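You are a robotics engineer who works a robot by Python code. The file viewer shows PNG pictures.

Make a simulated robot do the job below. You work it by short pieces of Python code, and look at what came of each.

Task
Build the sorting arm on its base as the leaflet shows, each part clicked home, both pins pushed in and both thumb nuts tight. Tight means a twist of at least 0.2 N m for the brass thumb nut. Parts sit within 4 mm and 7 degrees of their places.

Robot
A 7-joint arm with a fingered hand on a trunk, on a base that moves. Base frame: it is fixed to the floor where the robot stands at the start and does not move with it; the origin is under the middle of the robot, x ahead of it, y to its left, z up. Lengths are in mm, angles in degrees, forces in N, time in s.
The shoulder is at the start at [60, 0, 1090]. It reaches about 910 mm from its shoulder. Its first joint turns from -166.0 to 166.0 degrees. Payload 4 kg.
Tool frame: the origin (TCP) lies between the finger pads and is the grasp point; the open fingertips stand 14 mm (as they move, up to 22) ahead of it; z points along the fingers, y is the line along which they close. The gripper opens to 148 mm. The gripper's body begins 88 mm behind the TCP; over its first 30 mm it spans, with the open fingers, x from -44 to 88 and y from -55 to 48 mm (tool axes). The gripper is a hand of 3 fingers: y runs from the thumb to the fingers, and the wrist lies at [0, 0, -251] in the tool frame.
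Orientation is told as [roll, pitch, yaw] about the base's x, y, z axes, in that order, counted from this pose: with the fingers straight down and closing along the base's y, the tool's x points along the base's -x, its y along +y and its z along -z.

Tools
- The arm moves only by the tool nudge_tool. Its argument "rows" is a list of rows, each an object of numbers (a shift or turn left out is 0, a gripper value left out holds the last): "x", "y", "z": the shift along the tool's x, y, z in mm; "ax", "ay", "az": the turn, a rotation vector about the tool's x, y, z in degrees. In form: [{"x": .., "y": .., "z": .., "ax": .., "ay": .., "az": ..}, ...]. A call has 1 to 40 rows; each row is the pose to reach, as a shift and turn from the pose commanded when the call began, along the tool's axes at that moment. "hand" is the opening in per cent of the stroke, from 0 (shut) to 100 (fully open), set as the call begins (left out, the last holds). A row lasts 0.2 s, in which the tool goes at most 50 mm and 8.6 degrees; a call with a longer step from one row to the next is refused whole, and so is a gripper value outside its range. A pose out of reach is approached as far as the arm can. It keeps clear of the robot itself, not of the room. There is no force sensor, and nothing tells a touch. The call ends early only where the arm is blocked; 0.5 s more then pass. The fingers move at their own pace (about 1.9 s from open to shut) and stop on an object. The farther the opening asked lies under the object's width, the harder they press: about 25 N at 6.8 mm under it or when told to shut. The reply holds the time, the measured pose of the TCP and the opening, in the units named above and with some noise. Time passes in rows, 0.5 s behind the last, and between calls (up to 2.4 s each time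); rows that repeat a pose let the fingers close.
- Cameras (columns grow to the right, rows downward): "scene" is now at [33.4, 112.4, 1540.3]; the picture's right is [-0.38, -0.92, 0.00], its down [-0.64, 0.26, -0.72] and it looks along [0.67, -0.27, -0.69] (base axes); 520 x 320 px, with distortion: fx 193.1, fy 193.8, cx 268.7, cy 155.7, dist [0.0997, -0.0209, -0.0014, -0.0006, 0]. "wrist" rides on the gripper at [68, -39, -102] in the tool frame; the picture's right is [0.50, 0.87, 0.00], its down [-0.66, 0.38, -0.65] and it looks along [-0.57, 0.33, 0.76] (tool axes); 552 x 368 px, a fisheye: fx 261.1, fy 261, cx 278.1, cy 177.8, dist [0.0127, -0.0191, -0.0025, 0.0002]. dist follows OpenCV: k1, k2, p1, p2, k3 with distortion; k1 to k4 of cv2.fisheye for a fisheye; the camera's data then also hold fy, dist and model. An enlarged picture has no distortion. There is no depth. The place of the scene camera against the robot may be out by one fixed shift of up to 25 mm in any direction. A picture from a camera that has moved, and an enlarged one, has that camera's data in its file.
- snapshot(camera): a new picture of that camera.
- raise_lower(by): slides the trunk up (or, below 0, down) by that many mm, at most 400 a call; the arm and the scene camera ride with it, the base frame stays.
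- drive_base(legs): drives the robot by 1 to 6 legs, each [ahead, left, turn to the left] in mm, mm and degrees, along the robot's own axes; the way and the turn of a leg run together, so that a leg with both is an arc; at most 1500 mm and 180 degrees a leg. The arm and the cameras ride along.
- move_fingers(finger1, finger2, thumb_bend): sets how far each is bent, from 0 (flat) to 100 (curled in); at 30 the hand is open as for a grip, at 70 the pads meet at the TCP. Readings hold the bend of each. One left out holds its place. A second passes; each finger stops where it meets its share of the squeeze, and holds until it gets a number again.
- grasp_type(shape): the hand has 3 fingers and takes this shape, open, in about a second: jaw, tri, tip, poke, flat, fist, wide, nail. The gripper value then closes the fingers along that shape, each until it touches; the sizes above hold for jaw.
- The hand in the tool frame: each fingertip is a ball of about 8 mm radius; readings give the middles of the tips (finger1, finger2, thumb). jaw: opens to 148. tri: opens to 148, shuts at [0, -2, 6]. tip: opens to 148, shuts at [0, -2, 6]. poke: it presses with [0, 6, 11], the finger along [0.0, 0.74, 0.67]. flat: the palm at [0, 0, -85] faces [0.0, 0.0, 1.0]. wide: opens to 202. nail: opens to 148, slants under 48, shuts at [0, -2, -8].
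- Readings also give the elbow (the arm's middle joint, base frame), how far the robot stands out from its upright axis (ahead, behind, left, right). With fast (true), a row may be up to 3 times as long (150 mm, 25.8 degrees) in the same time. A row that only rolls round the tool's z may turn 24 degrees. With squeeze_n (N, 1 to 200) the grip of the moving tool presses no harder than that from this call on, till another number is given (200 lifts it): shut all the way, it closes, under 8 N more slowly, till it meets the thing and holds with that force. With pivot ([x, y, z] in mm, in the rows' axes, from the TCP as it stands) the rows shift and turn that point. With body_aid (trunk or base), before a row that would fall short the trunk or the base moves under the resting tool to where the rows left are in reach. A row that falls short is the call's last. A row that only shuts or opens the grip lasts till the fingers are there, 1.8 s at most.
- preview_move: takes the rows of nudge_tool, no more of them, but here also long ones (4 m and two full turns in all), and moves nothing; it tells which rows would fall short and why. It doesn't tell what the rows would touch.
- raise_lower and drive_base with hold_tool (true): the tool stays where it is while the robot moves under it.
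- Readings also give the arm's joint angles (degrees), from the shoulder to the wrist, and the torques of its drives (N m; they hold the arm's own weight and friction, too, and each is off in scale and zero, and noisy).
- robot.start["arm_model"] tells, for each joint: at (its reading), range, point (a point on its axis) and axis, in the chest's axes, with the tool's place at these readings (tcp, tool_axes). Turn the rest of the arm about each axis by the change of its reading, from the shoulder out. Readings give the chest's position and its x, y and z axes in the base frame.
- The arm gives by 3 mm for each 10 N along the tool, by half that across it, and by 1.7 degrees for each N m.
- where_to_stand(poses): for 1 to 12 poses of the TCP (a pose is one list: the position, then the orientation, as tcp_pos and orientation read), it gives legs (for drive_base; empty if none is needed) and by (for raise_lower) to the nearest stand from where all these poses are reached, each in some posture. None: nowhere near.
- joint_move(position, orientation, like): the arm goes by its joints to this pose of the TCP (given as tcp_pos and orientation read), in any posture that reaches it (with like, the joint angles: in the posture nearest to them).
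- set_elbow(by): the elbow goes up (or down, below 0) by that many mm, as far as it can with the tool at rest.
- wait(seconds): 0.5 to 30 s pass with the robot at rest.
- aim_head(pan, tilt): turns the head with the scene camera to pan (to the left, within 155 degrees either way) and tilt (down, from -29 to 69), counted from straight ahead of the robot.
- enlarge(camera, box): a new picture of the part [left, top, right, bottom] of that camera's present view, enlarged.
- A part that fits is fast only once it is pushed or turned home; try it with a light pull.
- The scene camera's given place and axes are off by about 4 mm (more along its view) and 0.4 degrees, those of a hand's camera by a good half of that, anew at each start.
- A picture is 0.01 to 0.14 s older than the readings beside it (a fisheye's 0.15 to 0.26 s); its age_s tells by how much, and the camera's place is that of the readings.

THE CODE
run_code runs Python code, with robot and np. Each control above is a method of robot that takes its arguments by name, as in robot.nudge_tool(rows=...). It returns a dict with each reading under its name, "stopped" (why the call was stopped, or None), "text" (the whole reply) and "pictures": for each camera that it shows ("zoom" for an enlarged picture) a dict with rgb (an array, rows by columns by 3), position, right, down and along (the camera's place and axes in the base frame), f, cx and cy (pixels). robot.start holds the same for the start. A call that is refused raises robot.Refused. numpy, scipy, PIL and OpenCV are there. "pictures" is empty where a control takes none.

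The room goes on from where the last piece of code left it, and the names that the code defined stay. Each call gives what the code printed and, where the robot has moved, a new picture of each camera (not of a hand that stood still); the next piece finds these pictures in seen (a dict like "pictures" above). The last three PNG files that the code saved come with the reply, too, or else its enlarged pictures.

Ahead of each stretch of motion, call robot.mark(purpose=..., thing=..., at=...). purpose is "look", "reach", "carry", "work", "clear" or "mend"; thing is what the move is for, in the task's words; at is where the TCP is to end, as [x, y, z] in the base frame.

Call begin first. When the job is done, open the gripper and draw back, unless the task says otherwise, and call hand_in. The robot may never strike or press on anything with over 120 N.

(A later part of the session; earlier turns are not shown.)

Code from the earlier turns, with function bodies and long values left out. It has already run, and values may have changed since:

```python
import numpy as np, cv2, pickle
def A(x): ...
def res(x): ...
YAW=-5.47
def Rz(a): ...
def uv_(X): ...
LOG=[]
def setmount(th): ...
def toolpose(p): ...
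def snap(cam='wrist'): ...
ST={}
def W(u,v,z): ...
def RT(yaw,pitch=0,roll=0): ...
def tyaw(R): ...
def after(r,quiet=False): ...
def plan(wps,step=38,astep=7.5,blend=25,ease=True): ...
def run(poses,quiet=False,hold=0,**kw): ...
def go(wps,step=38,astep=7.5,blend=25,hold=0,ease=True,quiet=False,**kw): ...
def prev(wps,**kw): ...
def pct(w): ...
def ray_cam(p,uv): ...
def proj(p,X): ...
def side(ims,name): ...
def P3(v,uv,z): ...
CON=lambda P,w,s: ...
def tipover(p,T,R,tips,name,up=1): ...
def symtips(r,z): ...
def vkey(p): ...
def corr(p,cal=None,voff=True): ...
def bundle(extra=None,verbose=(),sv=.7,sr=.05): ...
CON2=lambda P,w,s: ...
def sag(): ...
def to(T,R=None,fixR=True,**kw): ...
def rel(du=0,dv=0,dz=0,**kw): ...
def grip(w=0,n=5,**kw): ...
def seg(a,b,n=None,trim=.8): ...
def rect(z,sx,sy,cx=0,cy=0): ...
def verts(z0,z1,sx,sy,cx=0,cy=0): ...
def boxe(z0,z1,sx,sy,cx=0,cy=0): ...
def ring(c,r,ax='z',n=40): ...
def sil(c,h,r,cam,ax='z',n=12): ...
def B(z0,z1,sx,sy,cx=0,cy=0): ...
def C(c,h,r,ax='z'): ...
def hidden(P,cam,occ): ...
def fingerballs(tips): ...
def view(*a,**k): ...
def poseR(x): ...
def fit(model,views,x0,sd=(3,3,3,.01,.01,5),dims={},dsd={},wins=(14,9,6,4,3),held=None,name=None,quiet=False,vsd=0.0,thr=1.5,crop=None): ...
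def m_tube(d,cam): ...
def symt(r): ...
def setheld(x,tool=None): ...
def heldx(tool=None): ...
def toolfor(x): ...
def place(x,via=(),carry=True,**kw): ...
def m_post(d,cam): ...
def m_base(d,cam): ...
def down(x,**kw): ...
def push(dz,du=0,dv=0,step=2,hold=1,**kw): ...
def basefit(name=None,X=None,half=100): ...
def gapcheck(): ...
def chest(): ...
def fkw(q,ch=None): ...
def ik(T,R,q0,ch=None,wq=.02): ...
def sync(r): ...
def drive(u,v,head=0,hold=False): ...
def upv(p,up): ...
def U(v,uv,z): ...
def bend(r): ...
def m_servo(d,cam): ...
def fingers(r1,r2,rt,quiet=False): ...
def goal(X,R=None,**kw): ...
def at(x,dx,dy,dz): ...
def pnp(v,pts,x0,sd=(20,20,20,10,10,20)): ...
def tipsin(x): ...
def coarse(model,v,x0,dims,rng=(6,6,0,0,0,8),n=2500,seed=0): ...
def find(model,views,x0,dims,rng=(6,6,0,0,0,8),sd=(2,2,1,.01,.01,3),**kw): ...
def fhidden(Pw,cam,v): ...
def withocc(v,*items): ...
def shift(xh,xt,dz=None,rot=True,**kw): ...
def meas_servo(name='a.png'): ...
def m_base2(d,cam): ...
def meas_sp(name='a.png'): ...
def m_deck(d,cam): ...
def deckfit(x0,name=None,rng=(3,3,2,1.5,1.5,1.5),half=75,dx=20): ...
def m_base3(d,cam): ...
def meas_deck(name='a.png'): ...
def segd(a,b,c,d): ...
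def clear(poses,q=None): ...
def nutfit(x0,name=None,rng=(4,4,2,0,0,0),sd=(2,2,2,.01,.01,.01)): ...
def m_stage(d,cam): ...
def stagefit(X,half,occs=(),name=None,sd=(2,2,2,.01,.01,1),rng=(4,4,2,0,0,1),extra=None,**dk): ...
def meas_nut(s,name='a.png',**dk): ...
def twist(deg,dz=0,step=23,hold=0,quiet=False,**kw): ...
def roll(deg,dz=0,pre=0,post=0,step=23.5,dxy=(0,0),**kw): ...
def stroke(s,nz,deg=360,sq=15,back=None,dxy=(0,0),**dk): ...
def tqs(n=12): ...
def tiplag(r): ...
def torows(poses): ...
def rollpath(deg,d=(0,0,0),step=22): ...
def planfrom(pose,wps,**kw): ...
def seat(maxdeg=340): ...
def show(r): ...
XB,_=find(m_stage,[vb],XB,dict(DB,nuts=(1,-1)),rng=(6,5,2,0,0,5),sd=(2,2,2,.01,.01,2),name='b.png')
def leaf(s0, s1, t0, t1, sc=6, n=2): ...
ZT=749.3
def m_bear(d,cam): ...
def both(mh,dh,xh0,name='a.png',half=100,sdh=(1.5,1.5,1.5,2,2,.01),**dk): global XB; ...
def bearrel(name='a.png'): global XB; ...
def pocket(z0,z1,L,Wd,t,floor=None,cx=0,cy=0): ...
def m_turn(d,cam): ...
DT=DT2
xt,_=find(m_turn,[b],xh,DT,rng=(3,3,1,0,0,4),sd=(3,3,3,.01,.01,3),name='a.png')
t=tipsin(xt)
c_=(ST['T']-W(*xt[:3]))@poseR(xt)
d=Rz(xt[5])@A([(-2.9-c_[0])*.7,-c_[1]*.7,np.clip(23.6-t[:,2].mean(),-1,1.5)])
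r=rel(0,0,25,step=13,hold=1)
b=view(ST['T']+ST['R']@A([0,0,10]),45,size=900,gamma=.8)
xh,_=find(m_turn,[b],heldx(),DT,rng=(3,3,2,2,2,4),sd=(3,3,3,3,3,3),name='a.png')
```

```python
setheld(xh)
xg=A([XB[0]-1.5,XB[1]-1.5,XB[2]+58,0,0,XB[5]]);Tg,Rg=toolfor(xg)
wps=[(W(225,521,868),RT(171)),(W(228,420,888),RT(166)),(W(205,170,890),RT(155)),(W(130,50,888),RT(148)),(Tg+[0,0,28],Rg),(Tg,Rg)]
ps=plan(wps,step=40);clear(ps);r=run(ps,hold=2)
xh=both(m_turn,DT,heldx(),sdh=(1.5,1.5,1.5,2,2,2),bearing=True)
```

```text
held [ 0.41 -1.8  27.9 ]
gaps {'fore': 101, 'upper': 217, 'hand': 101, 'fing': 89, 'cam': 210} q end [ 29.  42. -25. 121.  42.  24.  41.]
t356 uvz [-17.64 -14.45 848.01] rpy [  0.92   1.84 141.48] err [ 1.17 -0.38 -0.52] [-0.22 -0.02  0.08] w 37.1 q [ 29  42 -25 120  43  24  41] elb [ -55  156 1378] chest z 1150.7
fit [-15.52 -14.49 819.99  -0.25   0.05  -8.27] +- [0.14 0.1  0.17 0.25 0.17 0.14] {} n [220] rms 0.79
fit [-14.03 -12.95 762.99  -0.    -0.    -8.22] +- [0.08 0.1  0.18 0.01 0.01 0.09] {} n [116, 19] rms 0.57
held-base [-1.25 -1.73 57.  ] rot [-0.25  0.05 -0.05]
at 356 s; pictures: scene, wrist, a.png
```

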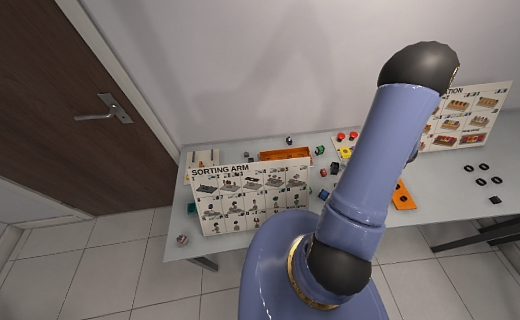

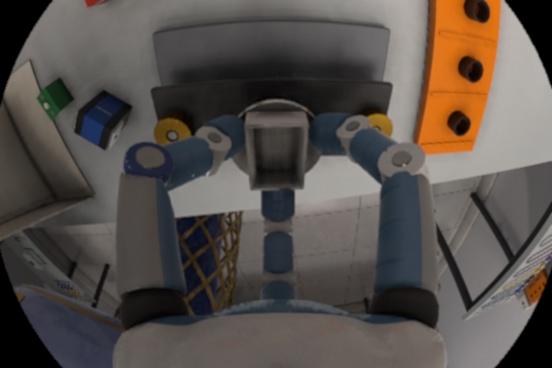

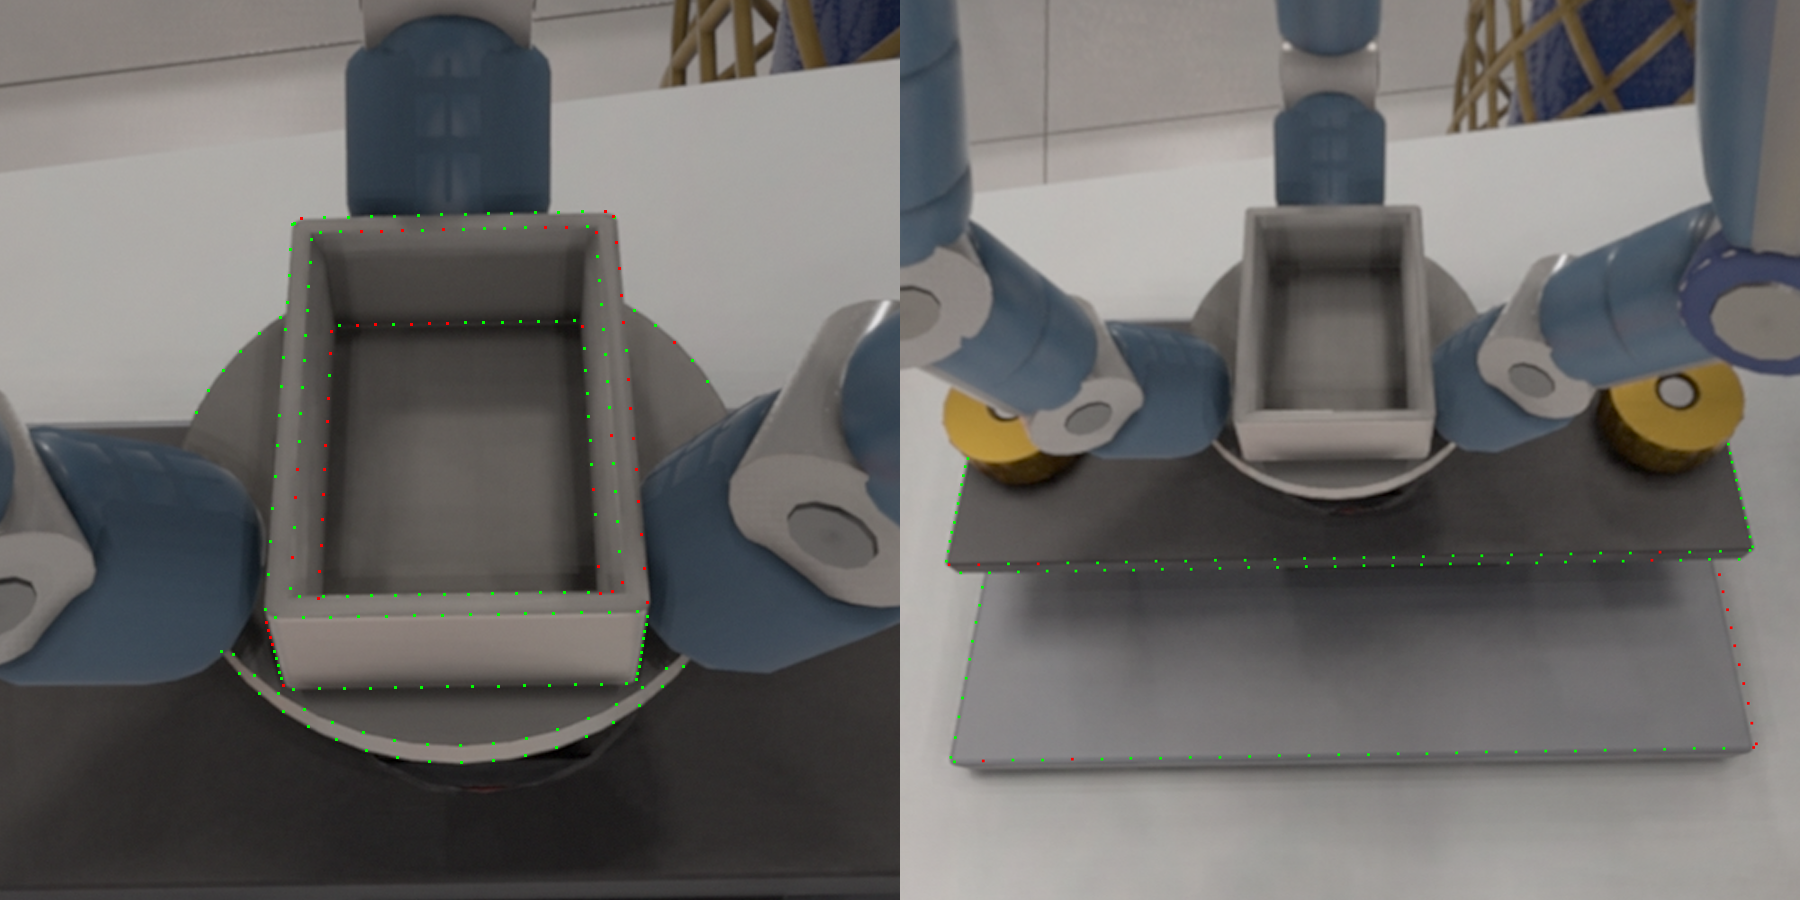

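```python
setheld(xh)
d=XB[:2]-xh[:2]
r=rel(d[0]*.85,d[1]*.85,-4.5,step=4,hold=2)
xh=both(m_turn,DT,heldx(),sdh=(1.5,1.5,1.5,2,2,2),bearing=True);print(r['joint torques'])
```

```text
held [ 0.78 -1.74 28.04]
t358 uvz [-15.93 -11.37 843.14] rpy [  1.02   1.88 141.58] err [ 1.62  1.39 -0.89] [-0.32  0.02  0.17] w 37.1 q [ 29  43 -25 121  43  23  41] elb [ -55  155 1377] chest z 1150.7
fit [-13.81 -11.47 815.12  -0.35   0.08  -8.2 ] +- [0.14 0.1  0.17 0.25 0.17 0.15] {} n [219] rms 0.82
fit [-13.73 -12.38 763.01  -0.    -0.    -8.14] +- [0.08 0.1  0.17 0.01 0.01 0.09] {} n [119, 33] rms 0.68
held-base [-0.2   0.89 52.11] rot [-0.35  0.08 -0.06]
[0.05, -15.41, -1.7, -2.77, 0.04, -0.04, -0.01]
at 358 s; pictures: scene, wrist, a.png
```

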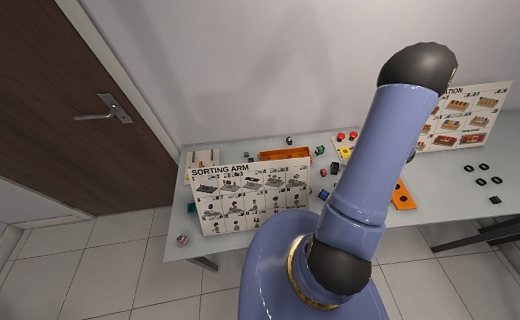

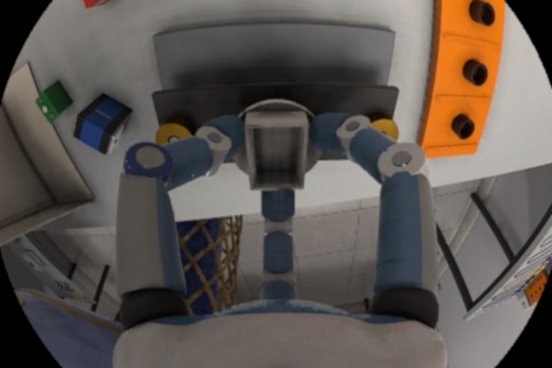

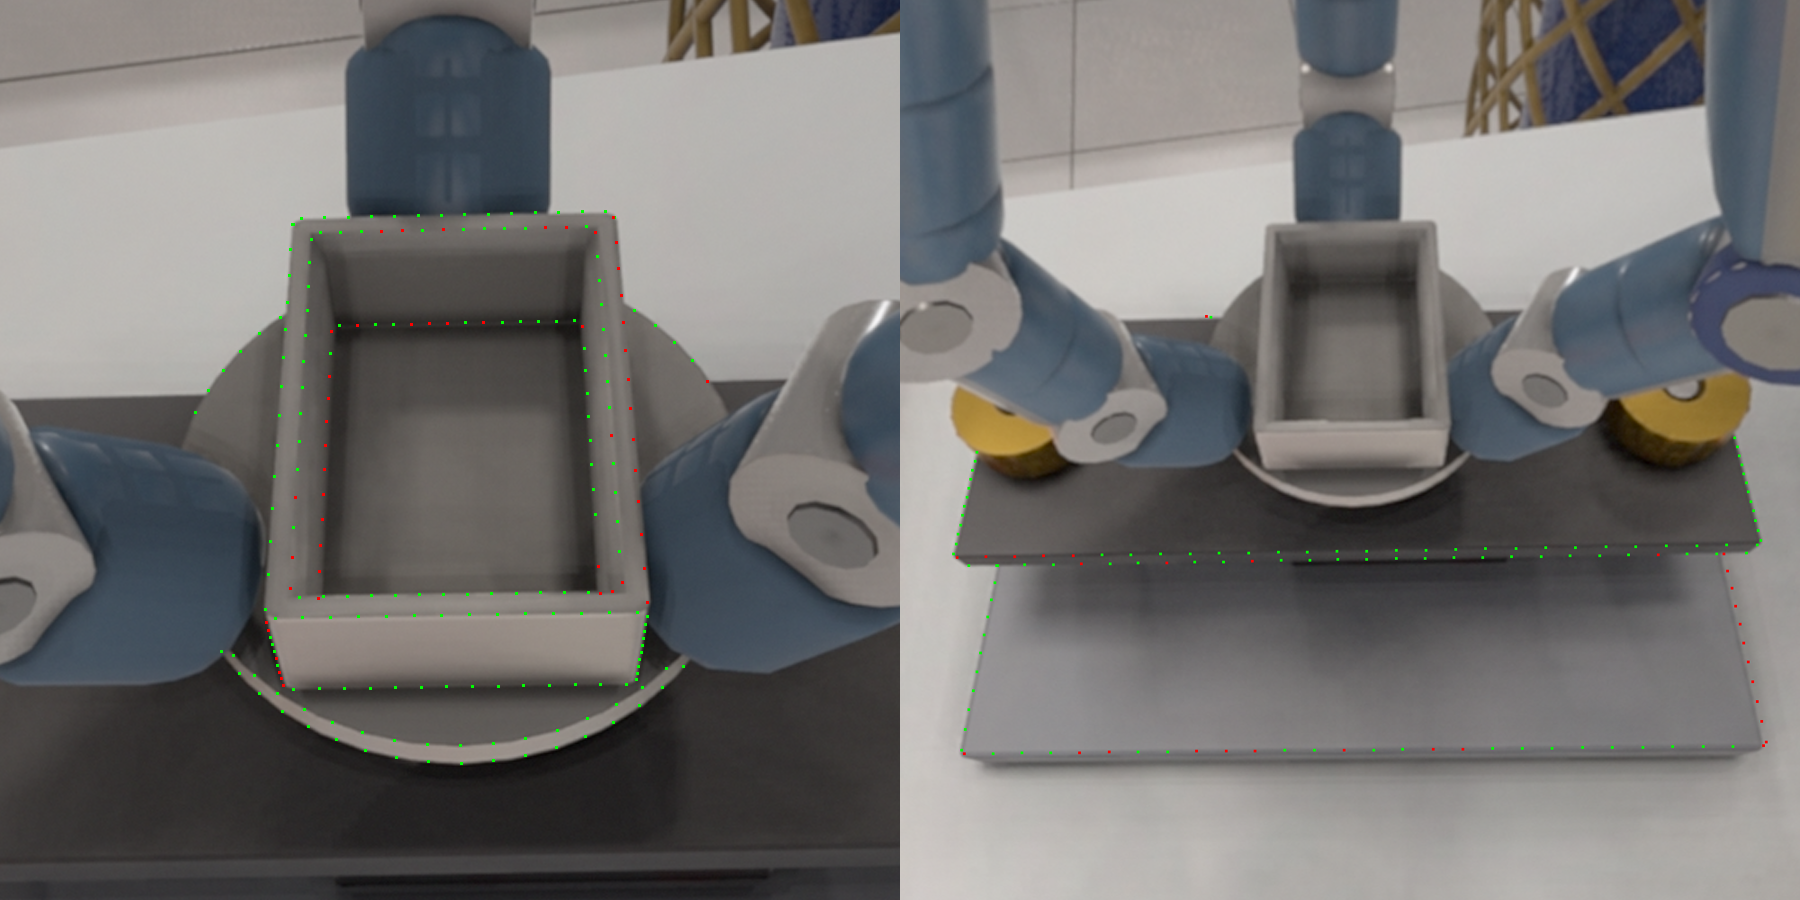

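```python
setheld(xh)
r=rel(0.05,-0.6,-7,step=3,hold=1)
xh=both(m_turn,DT,heldx(),sdh=(1.5,1.5,1.5,2,2,2),bearing=True);print(r['joint torques'])
if r['joint torques'][1]<-13.5:
    setheld(xh);d=XB[:2]-xh[:2]
    r=rel(d[0]*.4,d[1]*.4,-6,step=2.5,hold=1)
    xh=both(m_turn,DT,heldx(),sdh=(1.5,1.5,1.5,2,2,2),bearing=True);print(r['joint torques'],tipsin(xh))
```

```text
held [ 0.8  -1.74 28.03]
t359 uvz [-15.45 -12.91 837.56] rpy [  0.96   2.   141.57] err [2.05 0.45 0.53] [-0.36 -0.11  0.17] w 37.1 q [ 29  44 -24 120  44  23  40] elb [ -53  151 1371] chest z 1150.7
fit [-13.23 -13.04 809.59  -0.37  -0.08  -8.21] +- [0.14 0.1  0.17 0.25 0.17 0.15] {} n [223] rms 0.83
fit [-14.24 -13.31 762.92  -0.     0.    -8.14] +- [0.08 0.1  0.16 0.01 0.01 0.09] {} n [117, 32] rms 0.66
held-base [ 0.96  0.41 46.67] rot [-0.37 -0.08 -0.07]
[-0.36, -15.15, -1.23, -2.1, 0.07, -0.02, -0.01]
held [ 0.84 -1.75 27.99]
t360 uvz [-16.52 -12.6  832.96] rpy [  0.89   1.95 141.45] err [1.38 0.87 1.93] [-0.27 -0.12  0.05] w 36.9 q [ 30  44 -23 120  44  22  39] elb [ -54  143 1369] chest z 1150.7
fit [-14.26 -13.04 805.06  -0.22  -0.16  -7.82] +- [0.14 0.1  0.17 0.25 0.18 0.14] {} n [216] rms 0.83
fit [-14.62 -12.41 763.76  -0.     0.    -8.18] +- [0.08 0.09 0.14 0.01 0.01 0.09] {} n [123, 35] rms 0.66
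held-base [ 0.44 -0.57 41.3 ] rot [-0.22 -0.16  0.36]
[0.07, -12.99, -0.88, -1.13, -0.1, 0.27, -0.03] [[ 11.8  -24.35  21.52]
 [-27.53  -0.01  22.45]
 [ 10.95  22.34  20.63]]
at 360 s; pictures: scene, wrist, a.png
```

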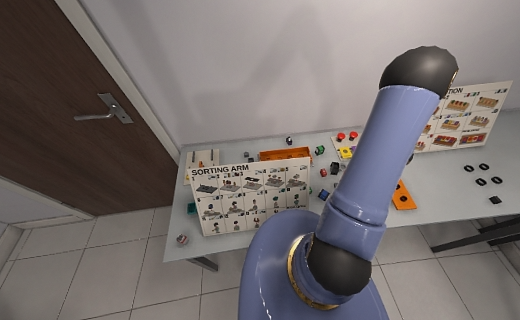

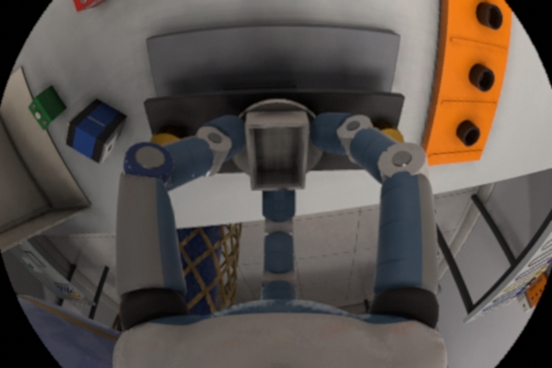

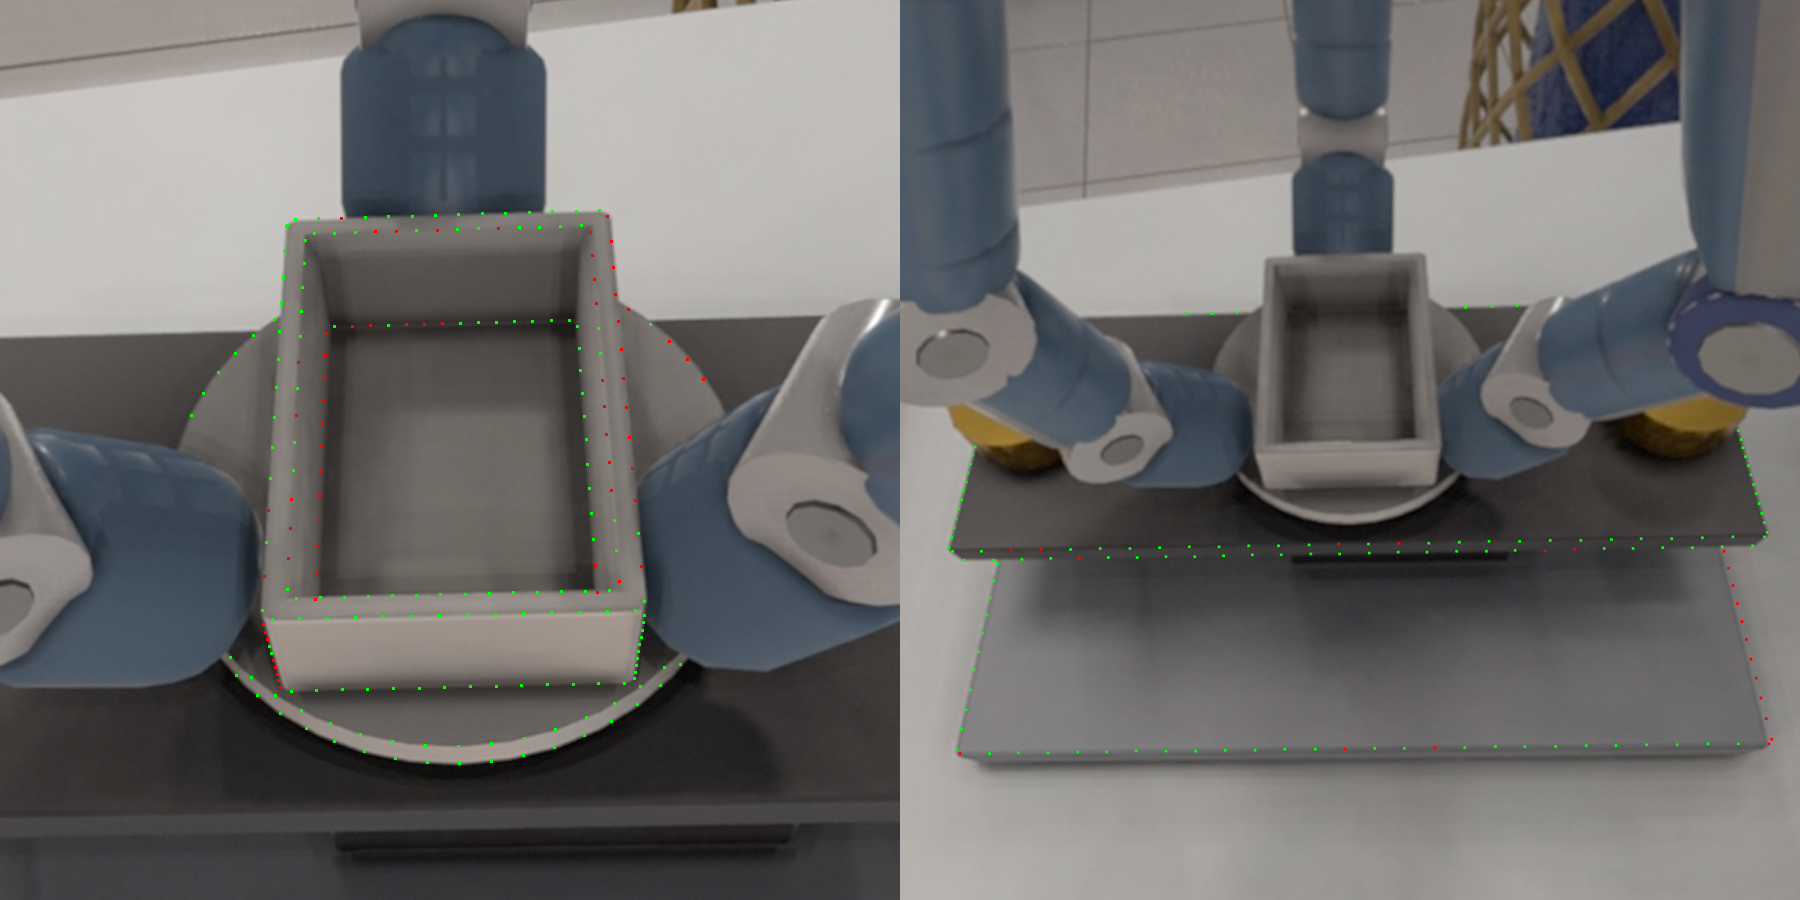

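```python
robot.mark(purpose='work',thing='turntable',at=[float(x) for x in ST['T']+[0,0,-3]])
setheld(xh)
r=rel(0,0,-5,step=2,hold=0,ease=False)
xh=both(m_turn,DT,heldx(),sdh=(1.5,1.5,1.5,2,2,2),bearing=True);print(r['joint torques'],tipsin(xh))
```

```text
held [ 1.09 -1.5  27.93]
t361 uvz [-16.82 -13.37 830.31] rpy [  0.68   2.32 141.48] err [1.09 0.1  4.28] [-0.34 -0.54  0.08] w 38.2 q [ 31  44 -22 120  45  21  39] elb [ -54  144 1371] chest z 1150.4
fit [-14.32 -13.91 802.64  -0.38  -0.37  -7.71] +- [0.14 0.1  0.17 0.25 0.18 0.14] {} n [219] rms 0.83
fit [-14.9  -13.23 761.73  -0.     0.    -8.2 ] +- [0.07 0.1  0.15 0.01 0.01 0.08] {} n [116, 36] rms 0.67
held-base [ 0.67 -0.59 40.91] rot [-0.38 -0.37  0.49]
[-0.16, -7.93, 0.99, 0.65, 0.01, 0.41, -0.08] [[ 11.65 -24.35  21.3 ]
 [-27.65   0.04  22.14]
 [ 11.4   22.16  22.42]]
at 361 s; pictures: scene, wrist, a.png
```

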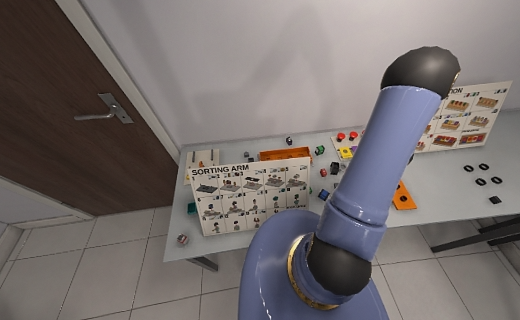

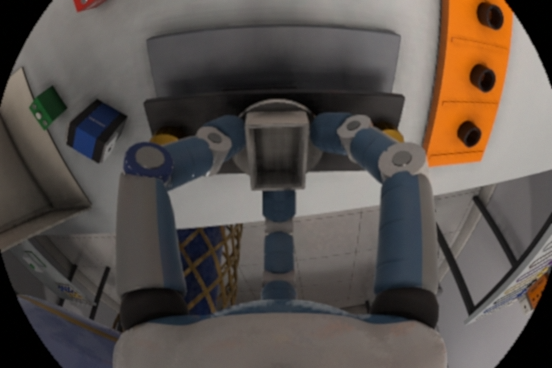

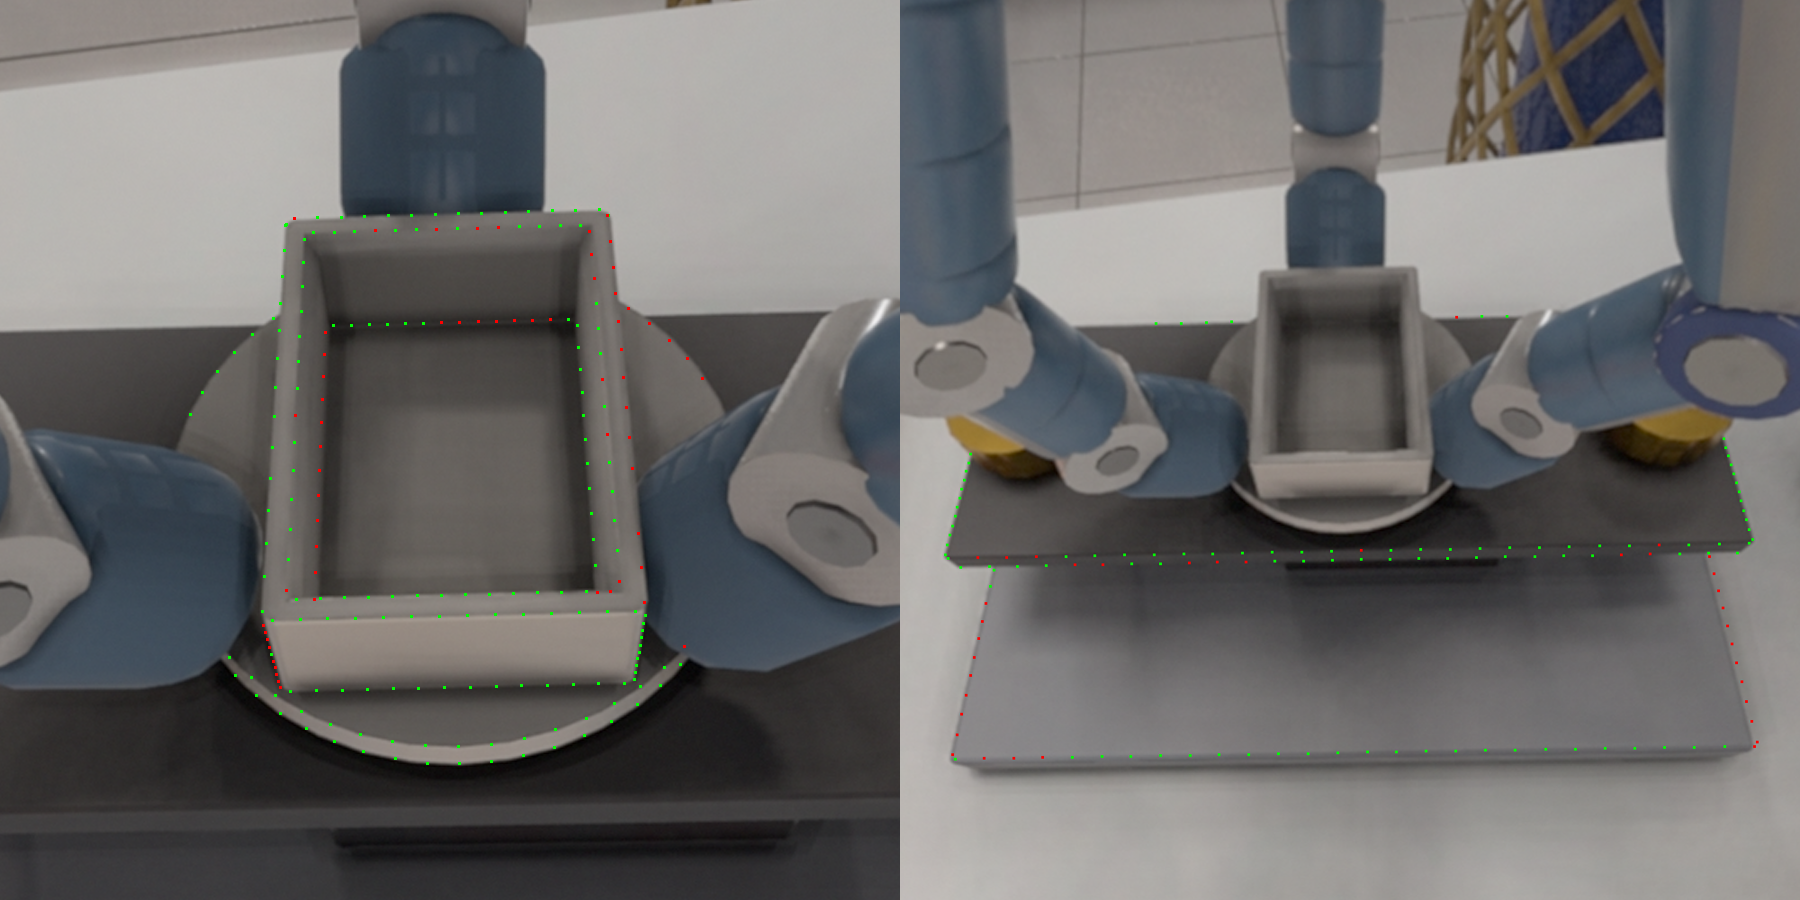

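```python
r=rel(0,0,-3,step=3,hold=0,ease=False);print(r['joint torques'])
xh=both(m_turn,DT,heldx()+[0,0,0,0,0,0],sdh=(1.5,1.5,1.5,2,2,2),bearing=True)
r=rel(0,0,835.6-ST['cT'][2],step=4.5,hold=1,ease=False);print(r['joint torques'])
xh=both(m_turn,DT,xh,sdh=(1.5,1.5,1.5,2,2,2),bearing=True);print(tipsin(xh))
```

```text
t361 uvz [-16.85 -13.34 829.98] rpy [  0.66   2.42 141.45] err [1.05 0.13 6.95] [-0.38 -0.63  0.06] w 38.9 q [ 31  44 -22 120  45  21  39] elb [ -54  144 1371] chest z 1150.4
[-0.81, -4.8, 1.4, 1.66, -0.08, 0.5, -0.03]
fit [-14.38 -14.01 802.5   -0.41  -0.3   -7.61] +- [0.14 0.1  0.17 0.26 0.18 0.15] {} n [214] rms 0.82
fit [-14.93 -13.23 761.59  -0.     0.    -8.1 ] +- [0.08 0.1  0.14 0.01 0.01 0.08] {} n [120, 36] rms 0.66
held-base [ 0.66 -0.7  40.91] rot [-0.41 -0.3   0.48]
t362 uvz [-15.47 -13.07 831.82] rpy [  0.77   1.92 141.42] err [ 2.43  0.4  -3.78] [-0.16 -0.16  0.02] w 38.3 q [ 30  44 -23 120  45  22  39] elb [ -53  143 1368] chest z 1152.2
[-1.19, -19.06, -1.71, -2.59, 0.03, 0.7, 0.02]
fit [-13.32 -13.77 804.33  -0.09   0.02  -7.74] +- [0.14 0.1  0.17 0.25 0.18 0.14] {} n [215] rms 0.81
fit [-13.82 -12.93 763.37  -0.     0.    -8.1 ] +- [0.08 0.09 0.14 0.01 0.01 0.08] {} n [120, 35] rms 0.65
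held-base [ 0.61 -0.76 40.95] rot [-0.09  0.02  0.36]
[[ 11.12 -24.13  21.15]
 [-27.93  -0.32  21.55]
 [ 11.53  22.47  22.2 ]]
at 362 s; pictures: scene, wrist, a.png
```

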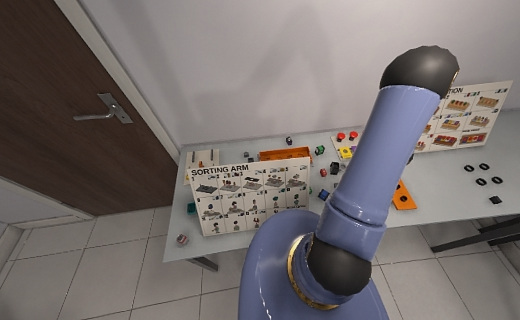

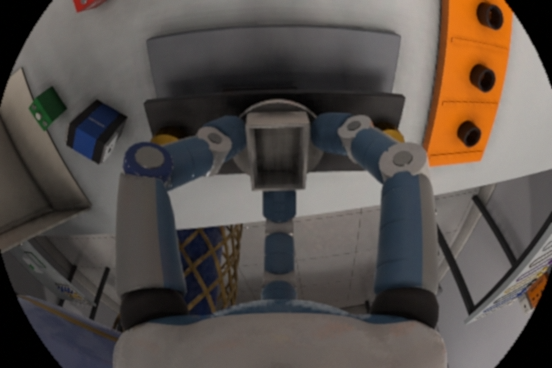

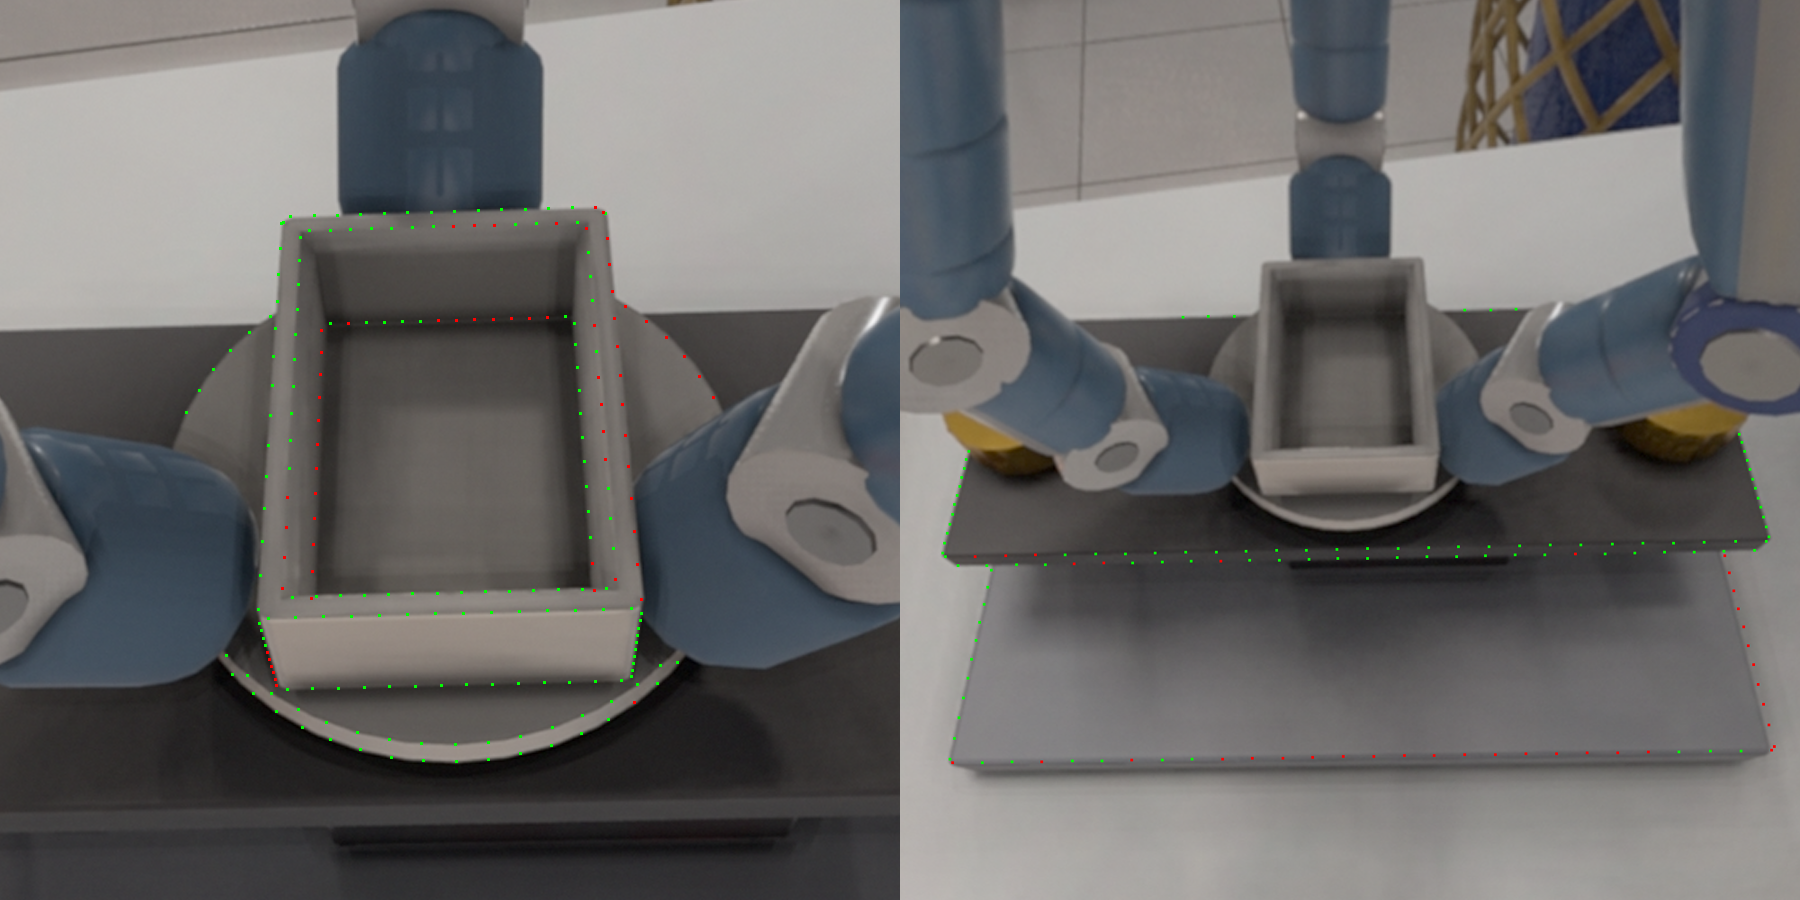

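```python
XT=xh.copy()
vb1=view(W(18,135,772),45,size=800,gamma=.7,n=2)
sb=view(W(18,135,772),45,cam='scene',size=800,gamma=.7,n=3)
side([vb1,sb],'a.png')
```

```text
at 362 s; pictures: a.png
```

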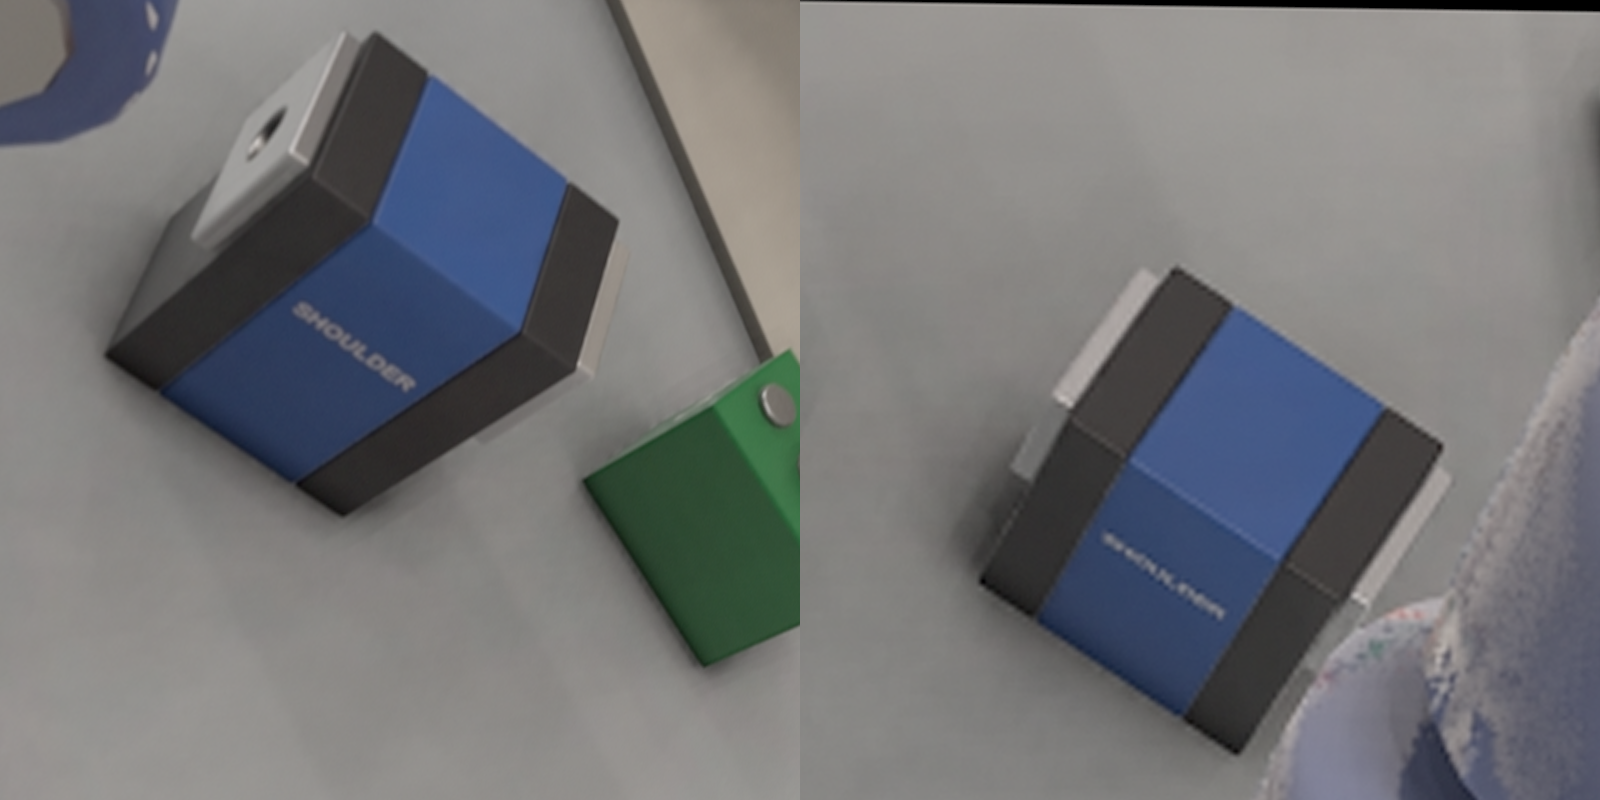

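```python
def m_serv2(d,cam):
    L,Wd,H,p,s,zh=d['L'],d['W'],d['H'],d['p'],d['s'],d['zh']
    E=boxe(0,H,L,Wd)
    for sg in(-1,1):
        x=sg*d['b'];E+=[seg((x,-Wd/2,H),(x,Wd/2,H))]+[seg((x,k*Wd/2,0),(x,k*Wd/2,H)) for k in(-1,1)]
        xp=sg*(L/2+p);c=[(xp,a*s/2,zh+b*s/2) for a,b in((-1,-1),(1,-1),(1,1),(-1,1))];E+=[seg(c[i],c[(i+1)%4],10) for i in range(4)]
        E+=ring((xp,0,zh),d['rh'],'x',16)
    return E,[B(0,H,L,Wd),B(zh-s/2,zh+s/2,L+2*p,s)]
def quad(v,px,z):
    c=[U(v,p,z) for p in px];c=A(c);d=(c[1]-c[0]+c[2]-c[3])/2;e=(c[3]-c[0]+c[2]-c[1])/2
    print(c.mean(0),np.linalg.norm(d),np.linalg.norm(e),np.degrees(np.arctan2(d[1],d[0])));return np.r_[c.mean(0)[:2],ZT,0,0,np.degrees(np.arctan2(d[1],d[0]))]
x0=quad(sb,[(375,267),(643,447),(538,597),(272,418)],ZT+44.7)
x1=quad(vb1,[(375,32),(618,218),(575,370),(313,176)],ZT+44.7)
DV=dict(L=35.1,W=23.7,H=44.7,b=10.3,p=2.9,s=20.,zh=33.5,rh=3.)
xs,DV=fit(m_serv2,[vb1,sb],x1,sd=(2,2,1,.01,.01,2),dims=DV,dsd=dict(L=.3,W=.3,H=.4,b=.5,p=.5,s=1,zh=1,rh=.5),name='a.png')
```

```text
[  4.31 137.68 794.  ] 35.20917192979014 22.85098242100255 -136.13351847905486
[  4.1  135.59 794.  ] 35.17122702337799 23.06775625809176 44.45825894789628
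fit [  3.69 136.56 748.57  -0.     0.    44.21] +- [0.14 0.35 0.42 0.01 0.01 0.14] {'L': 35.69, 'W': 23.63, 'H': 44.45, 'b': 10.04, 'p': 2.92, 's': 20.18, 'zh': 33.44, 'rh': 3.27} n [235, 220] rms 0.73 voff [-0.   -0.   -0.    0.82  1.11  0.74]
at 362 s; pictures: a.png
```

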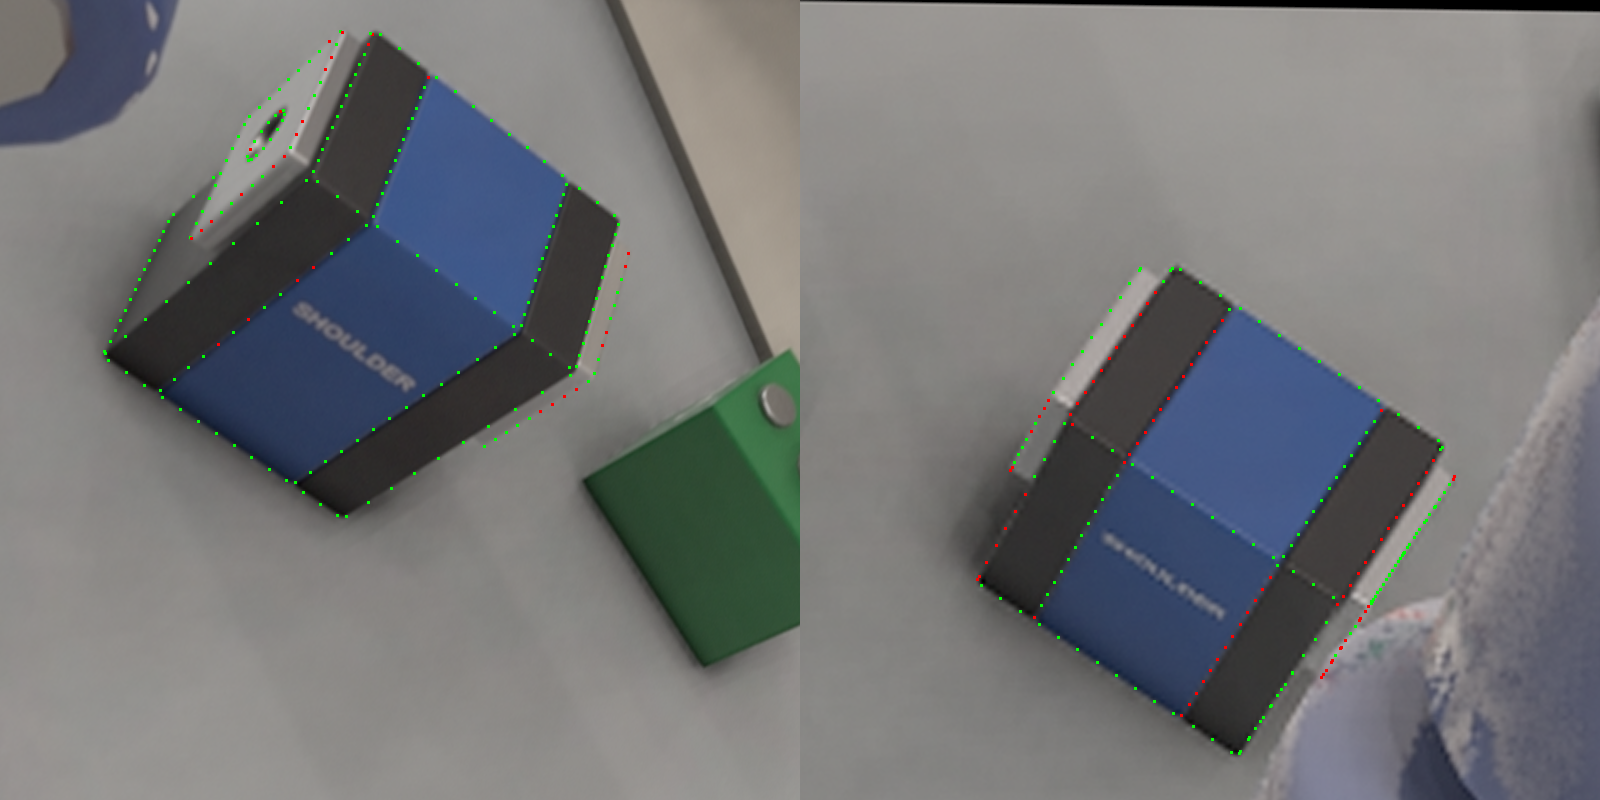

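```python
robot.mark(purpose='clear',thing='turntable',at=[float(x) for x in ST['T']+[0,0,30]])
p=at(xs,-6.4,0,0);Rs=RT(xs[5]+150)
c0=ST['cT'].copy();R0_=ST['cR'].copy()
pre=[(c0+[0,0,-2.5],R0_),(c0+[0,0,-2.5],R0_)]
r=run(pre,hand=pct(48),quiet=True)
robot.mark(purpose='reach',thing='blue shoulder servo',at=[float(x) for x in W(p[0],p[1],789)])
wps=[(c0+[0,0,32],RT(143)),(W(p[0]-2,p[1]-25,868),RT(185)),(W(p[0]-1.5,p[1]-1,845),Rs),(W(p[0]-1.5,p[1]-1,820),Rs)]
ps=plan(wps,step=32,blend=18);clear(ps+[(W(p[0],p[1],789),Rs)])
r=run(ps,hold=1,hand=pct(42))
b=view(W(*at(xs,0,0,30)),45,size=900,gamma=.7)
xs,DV2=find(m_serv2,[b],xs,DV,rng=(4,4,2,0,0,3),sd=(3,3,2,.01,.01,2),name='a.png')
print(tipsin(xs))
```

```text
gaps {'fore': 70, 'upper': 265, 'hand': 49, 'fing': 35, 'cam': 21} q end [ 29.  45.  -1. 133.  30.   2.  16.]
t366 uvz [ -1.08 130.85 817.37] rpy [  -0.05    0.33 -165.93] err [ 1.32 -0.24 -2.63] [ 0.13 -0.31 -0.14] w 41.2 q [ 26  40  -5 135  31   6  15] elb [ -55  181 1388] chest z 1150.8
fit [  3.68 135.1  742.99  -0.     0.    44.46] +- [0.11 0.11 0.27 0.01 0.01 0.16] {} n [146] rms 0.68
[[  7.44 -25.42  68.82]
 [-35.27   0.79  69.13]
 [  8.4   25.03  68.51]]
at 365 s; pictures: scene, wrist, a.png
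```

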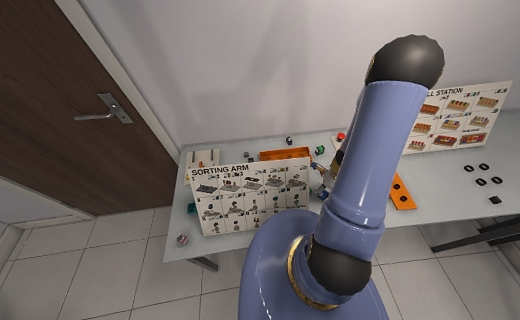

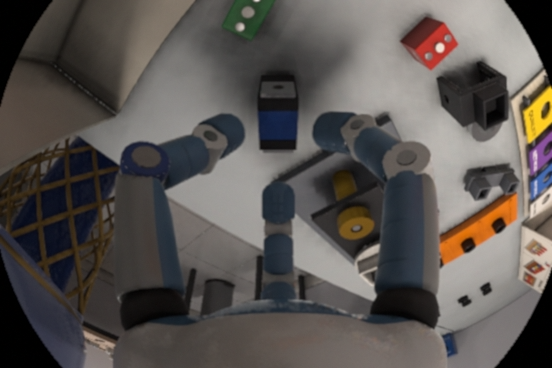

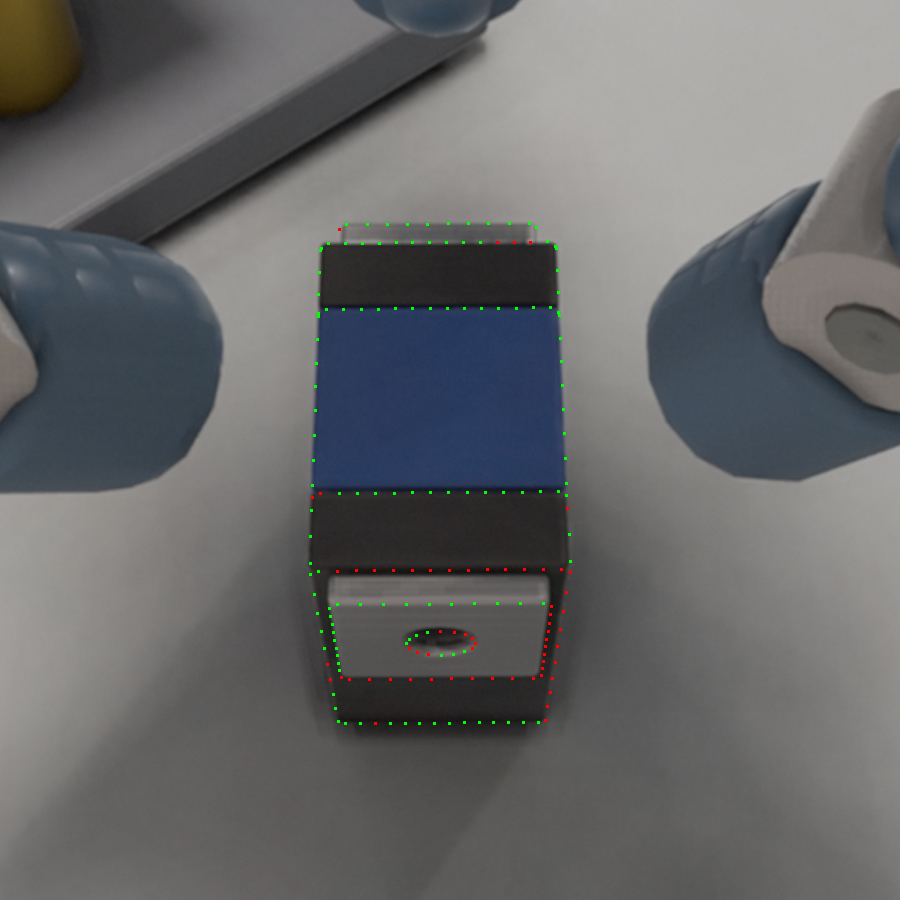

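```python
vs1=b
r=rel(0.3,0,-30,step=20,hold=1)
b=view(W(*at(xs,0,0,32)),45,size=900,gamma=.7)
xs2,DV2=find(m_serv2,[b],xs+[0,0,2,0,0,0],DV,rng=(3,3,4,0,0,2),sd=(3,3,3,.01,.01,2),dsd=dict(L=.3,W=.5,H=.5,b=.5,p=.5,s=1,zh=1,rh=.5),name='a.png')
print(tipsin(xs2))
xs3,DV3=fit(m_serv2,[vs1],xs,dims=DV2,sd=(3,3,5,.01,.01,2))
for L in LOG[-2:]: print(uv_(L['T']),uv_(L['tcp']),uv_(L['cT']))
```

```text
t367 uvz [  0.47 130.81 790.1 ] rpy [   0.01    0.26 -165.86] err [ 2.57 -0.29  0.1 ] [ 0.05 -0.25 -0.07] w 41.2 q [ 30  45  -1 133  32   2  14] elb [ -40  158 1364] chest z 1150.8
fit [  3.58 135.11 745.44   0.     0.    44.36] +- [0.44 0.42 0.97 0.01 0.01 0.13] {'L': 35.53, 'W': 23.82, 'H': 44.64, 'b': 9.92, 'p': 3.03, 's': 20.24, 'zh': 33.63, 'rh': 3.33} n [188] rms 0.75
[[  8.65 -26.58  39.08]
 [-34.13  -0.5   39.45]
 [  9.46  23.87  38.76]]
fit [  2.92 134.29 741.21  -0.     0.    44.18] +- [0.1  0.1  0.24 0.01 0.01 0.13] {} n [184] rms 0.75
[ -1.08 130.85 817.37] [  0.09 130.2  818.8 ] [ -2.4  131.09 820.  ]
[  0.47 130.81 790.1 ] [ -0.39 127.85 791.7 ] [ -2.1  131.09 790.  ]
at 367 s; pictures: scene, wrist, a.png
```

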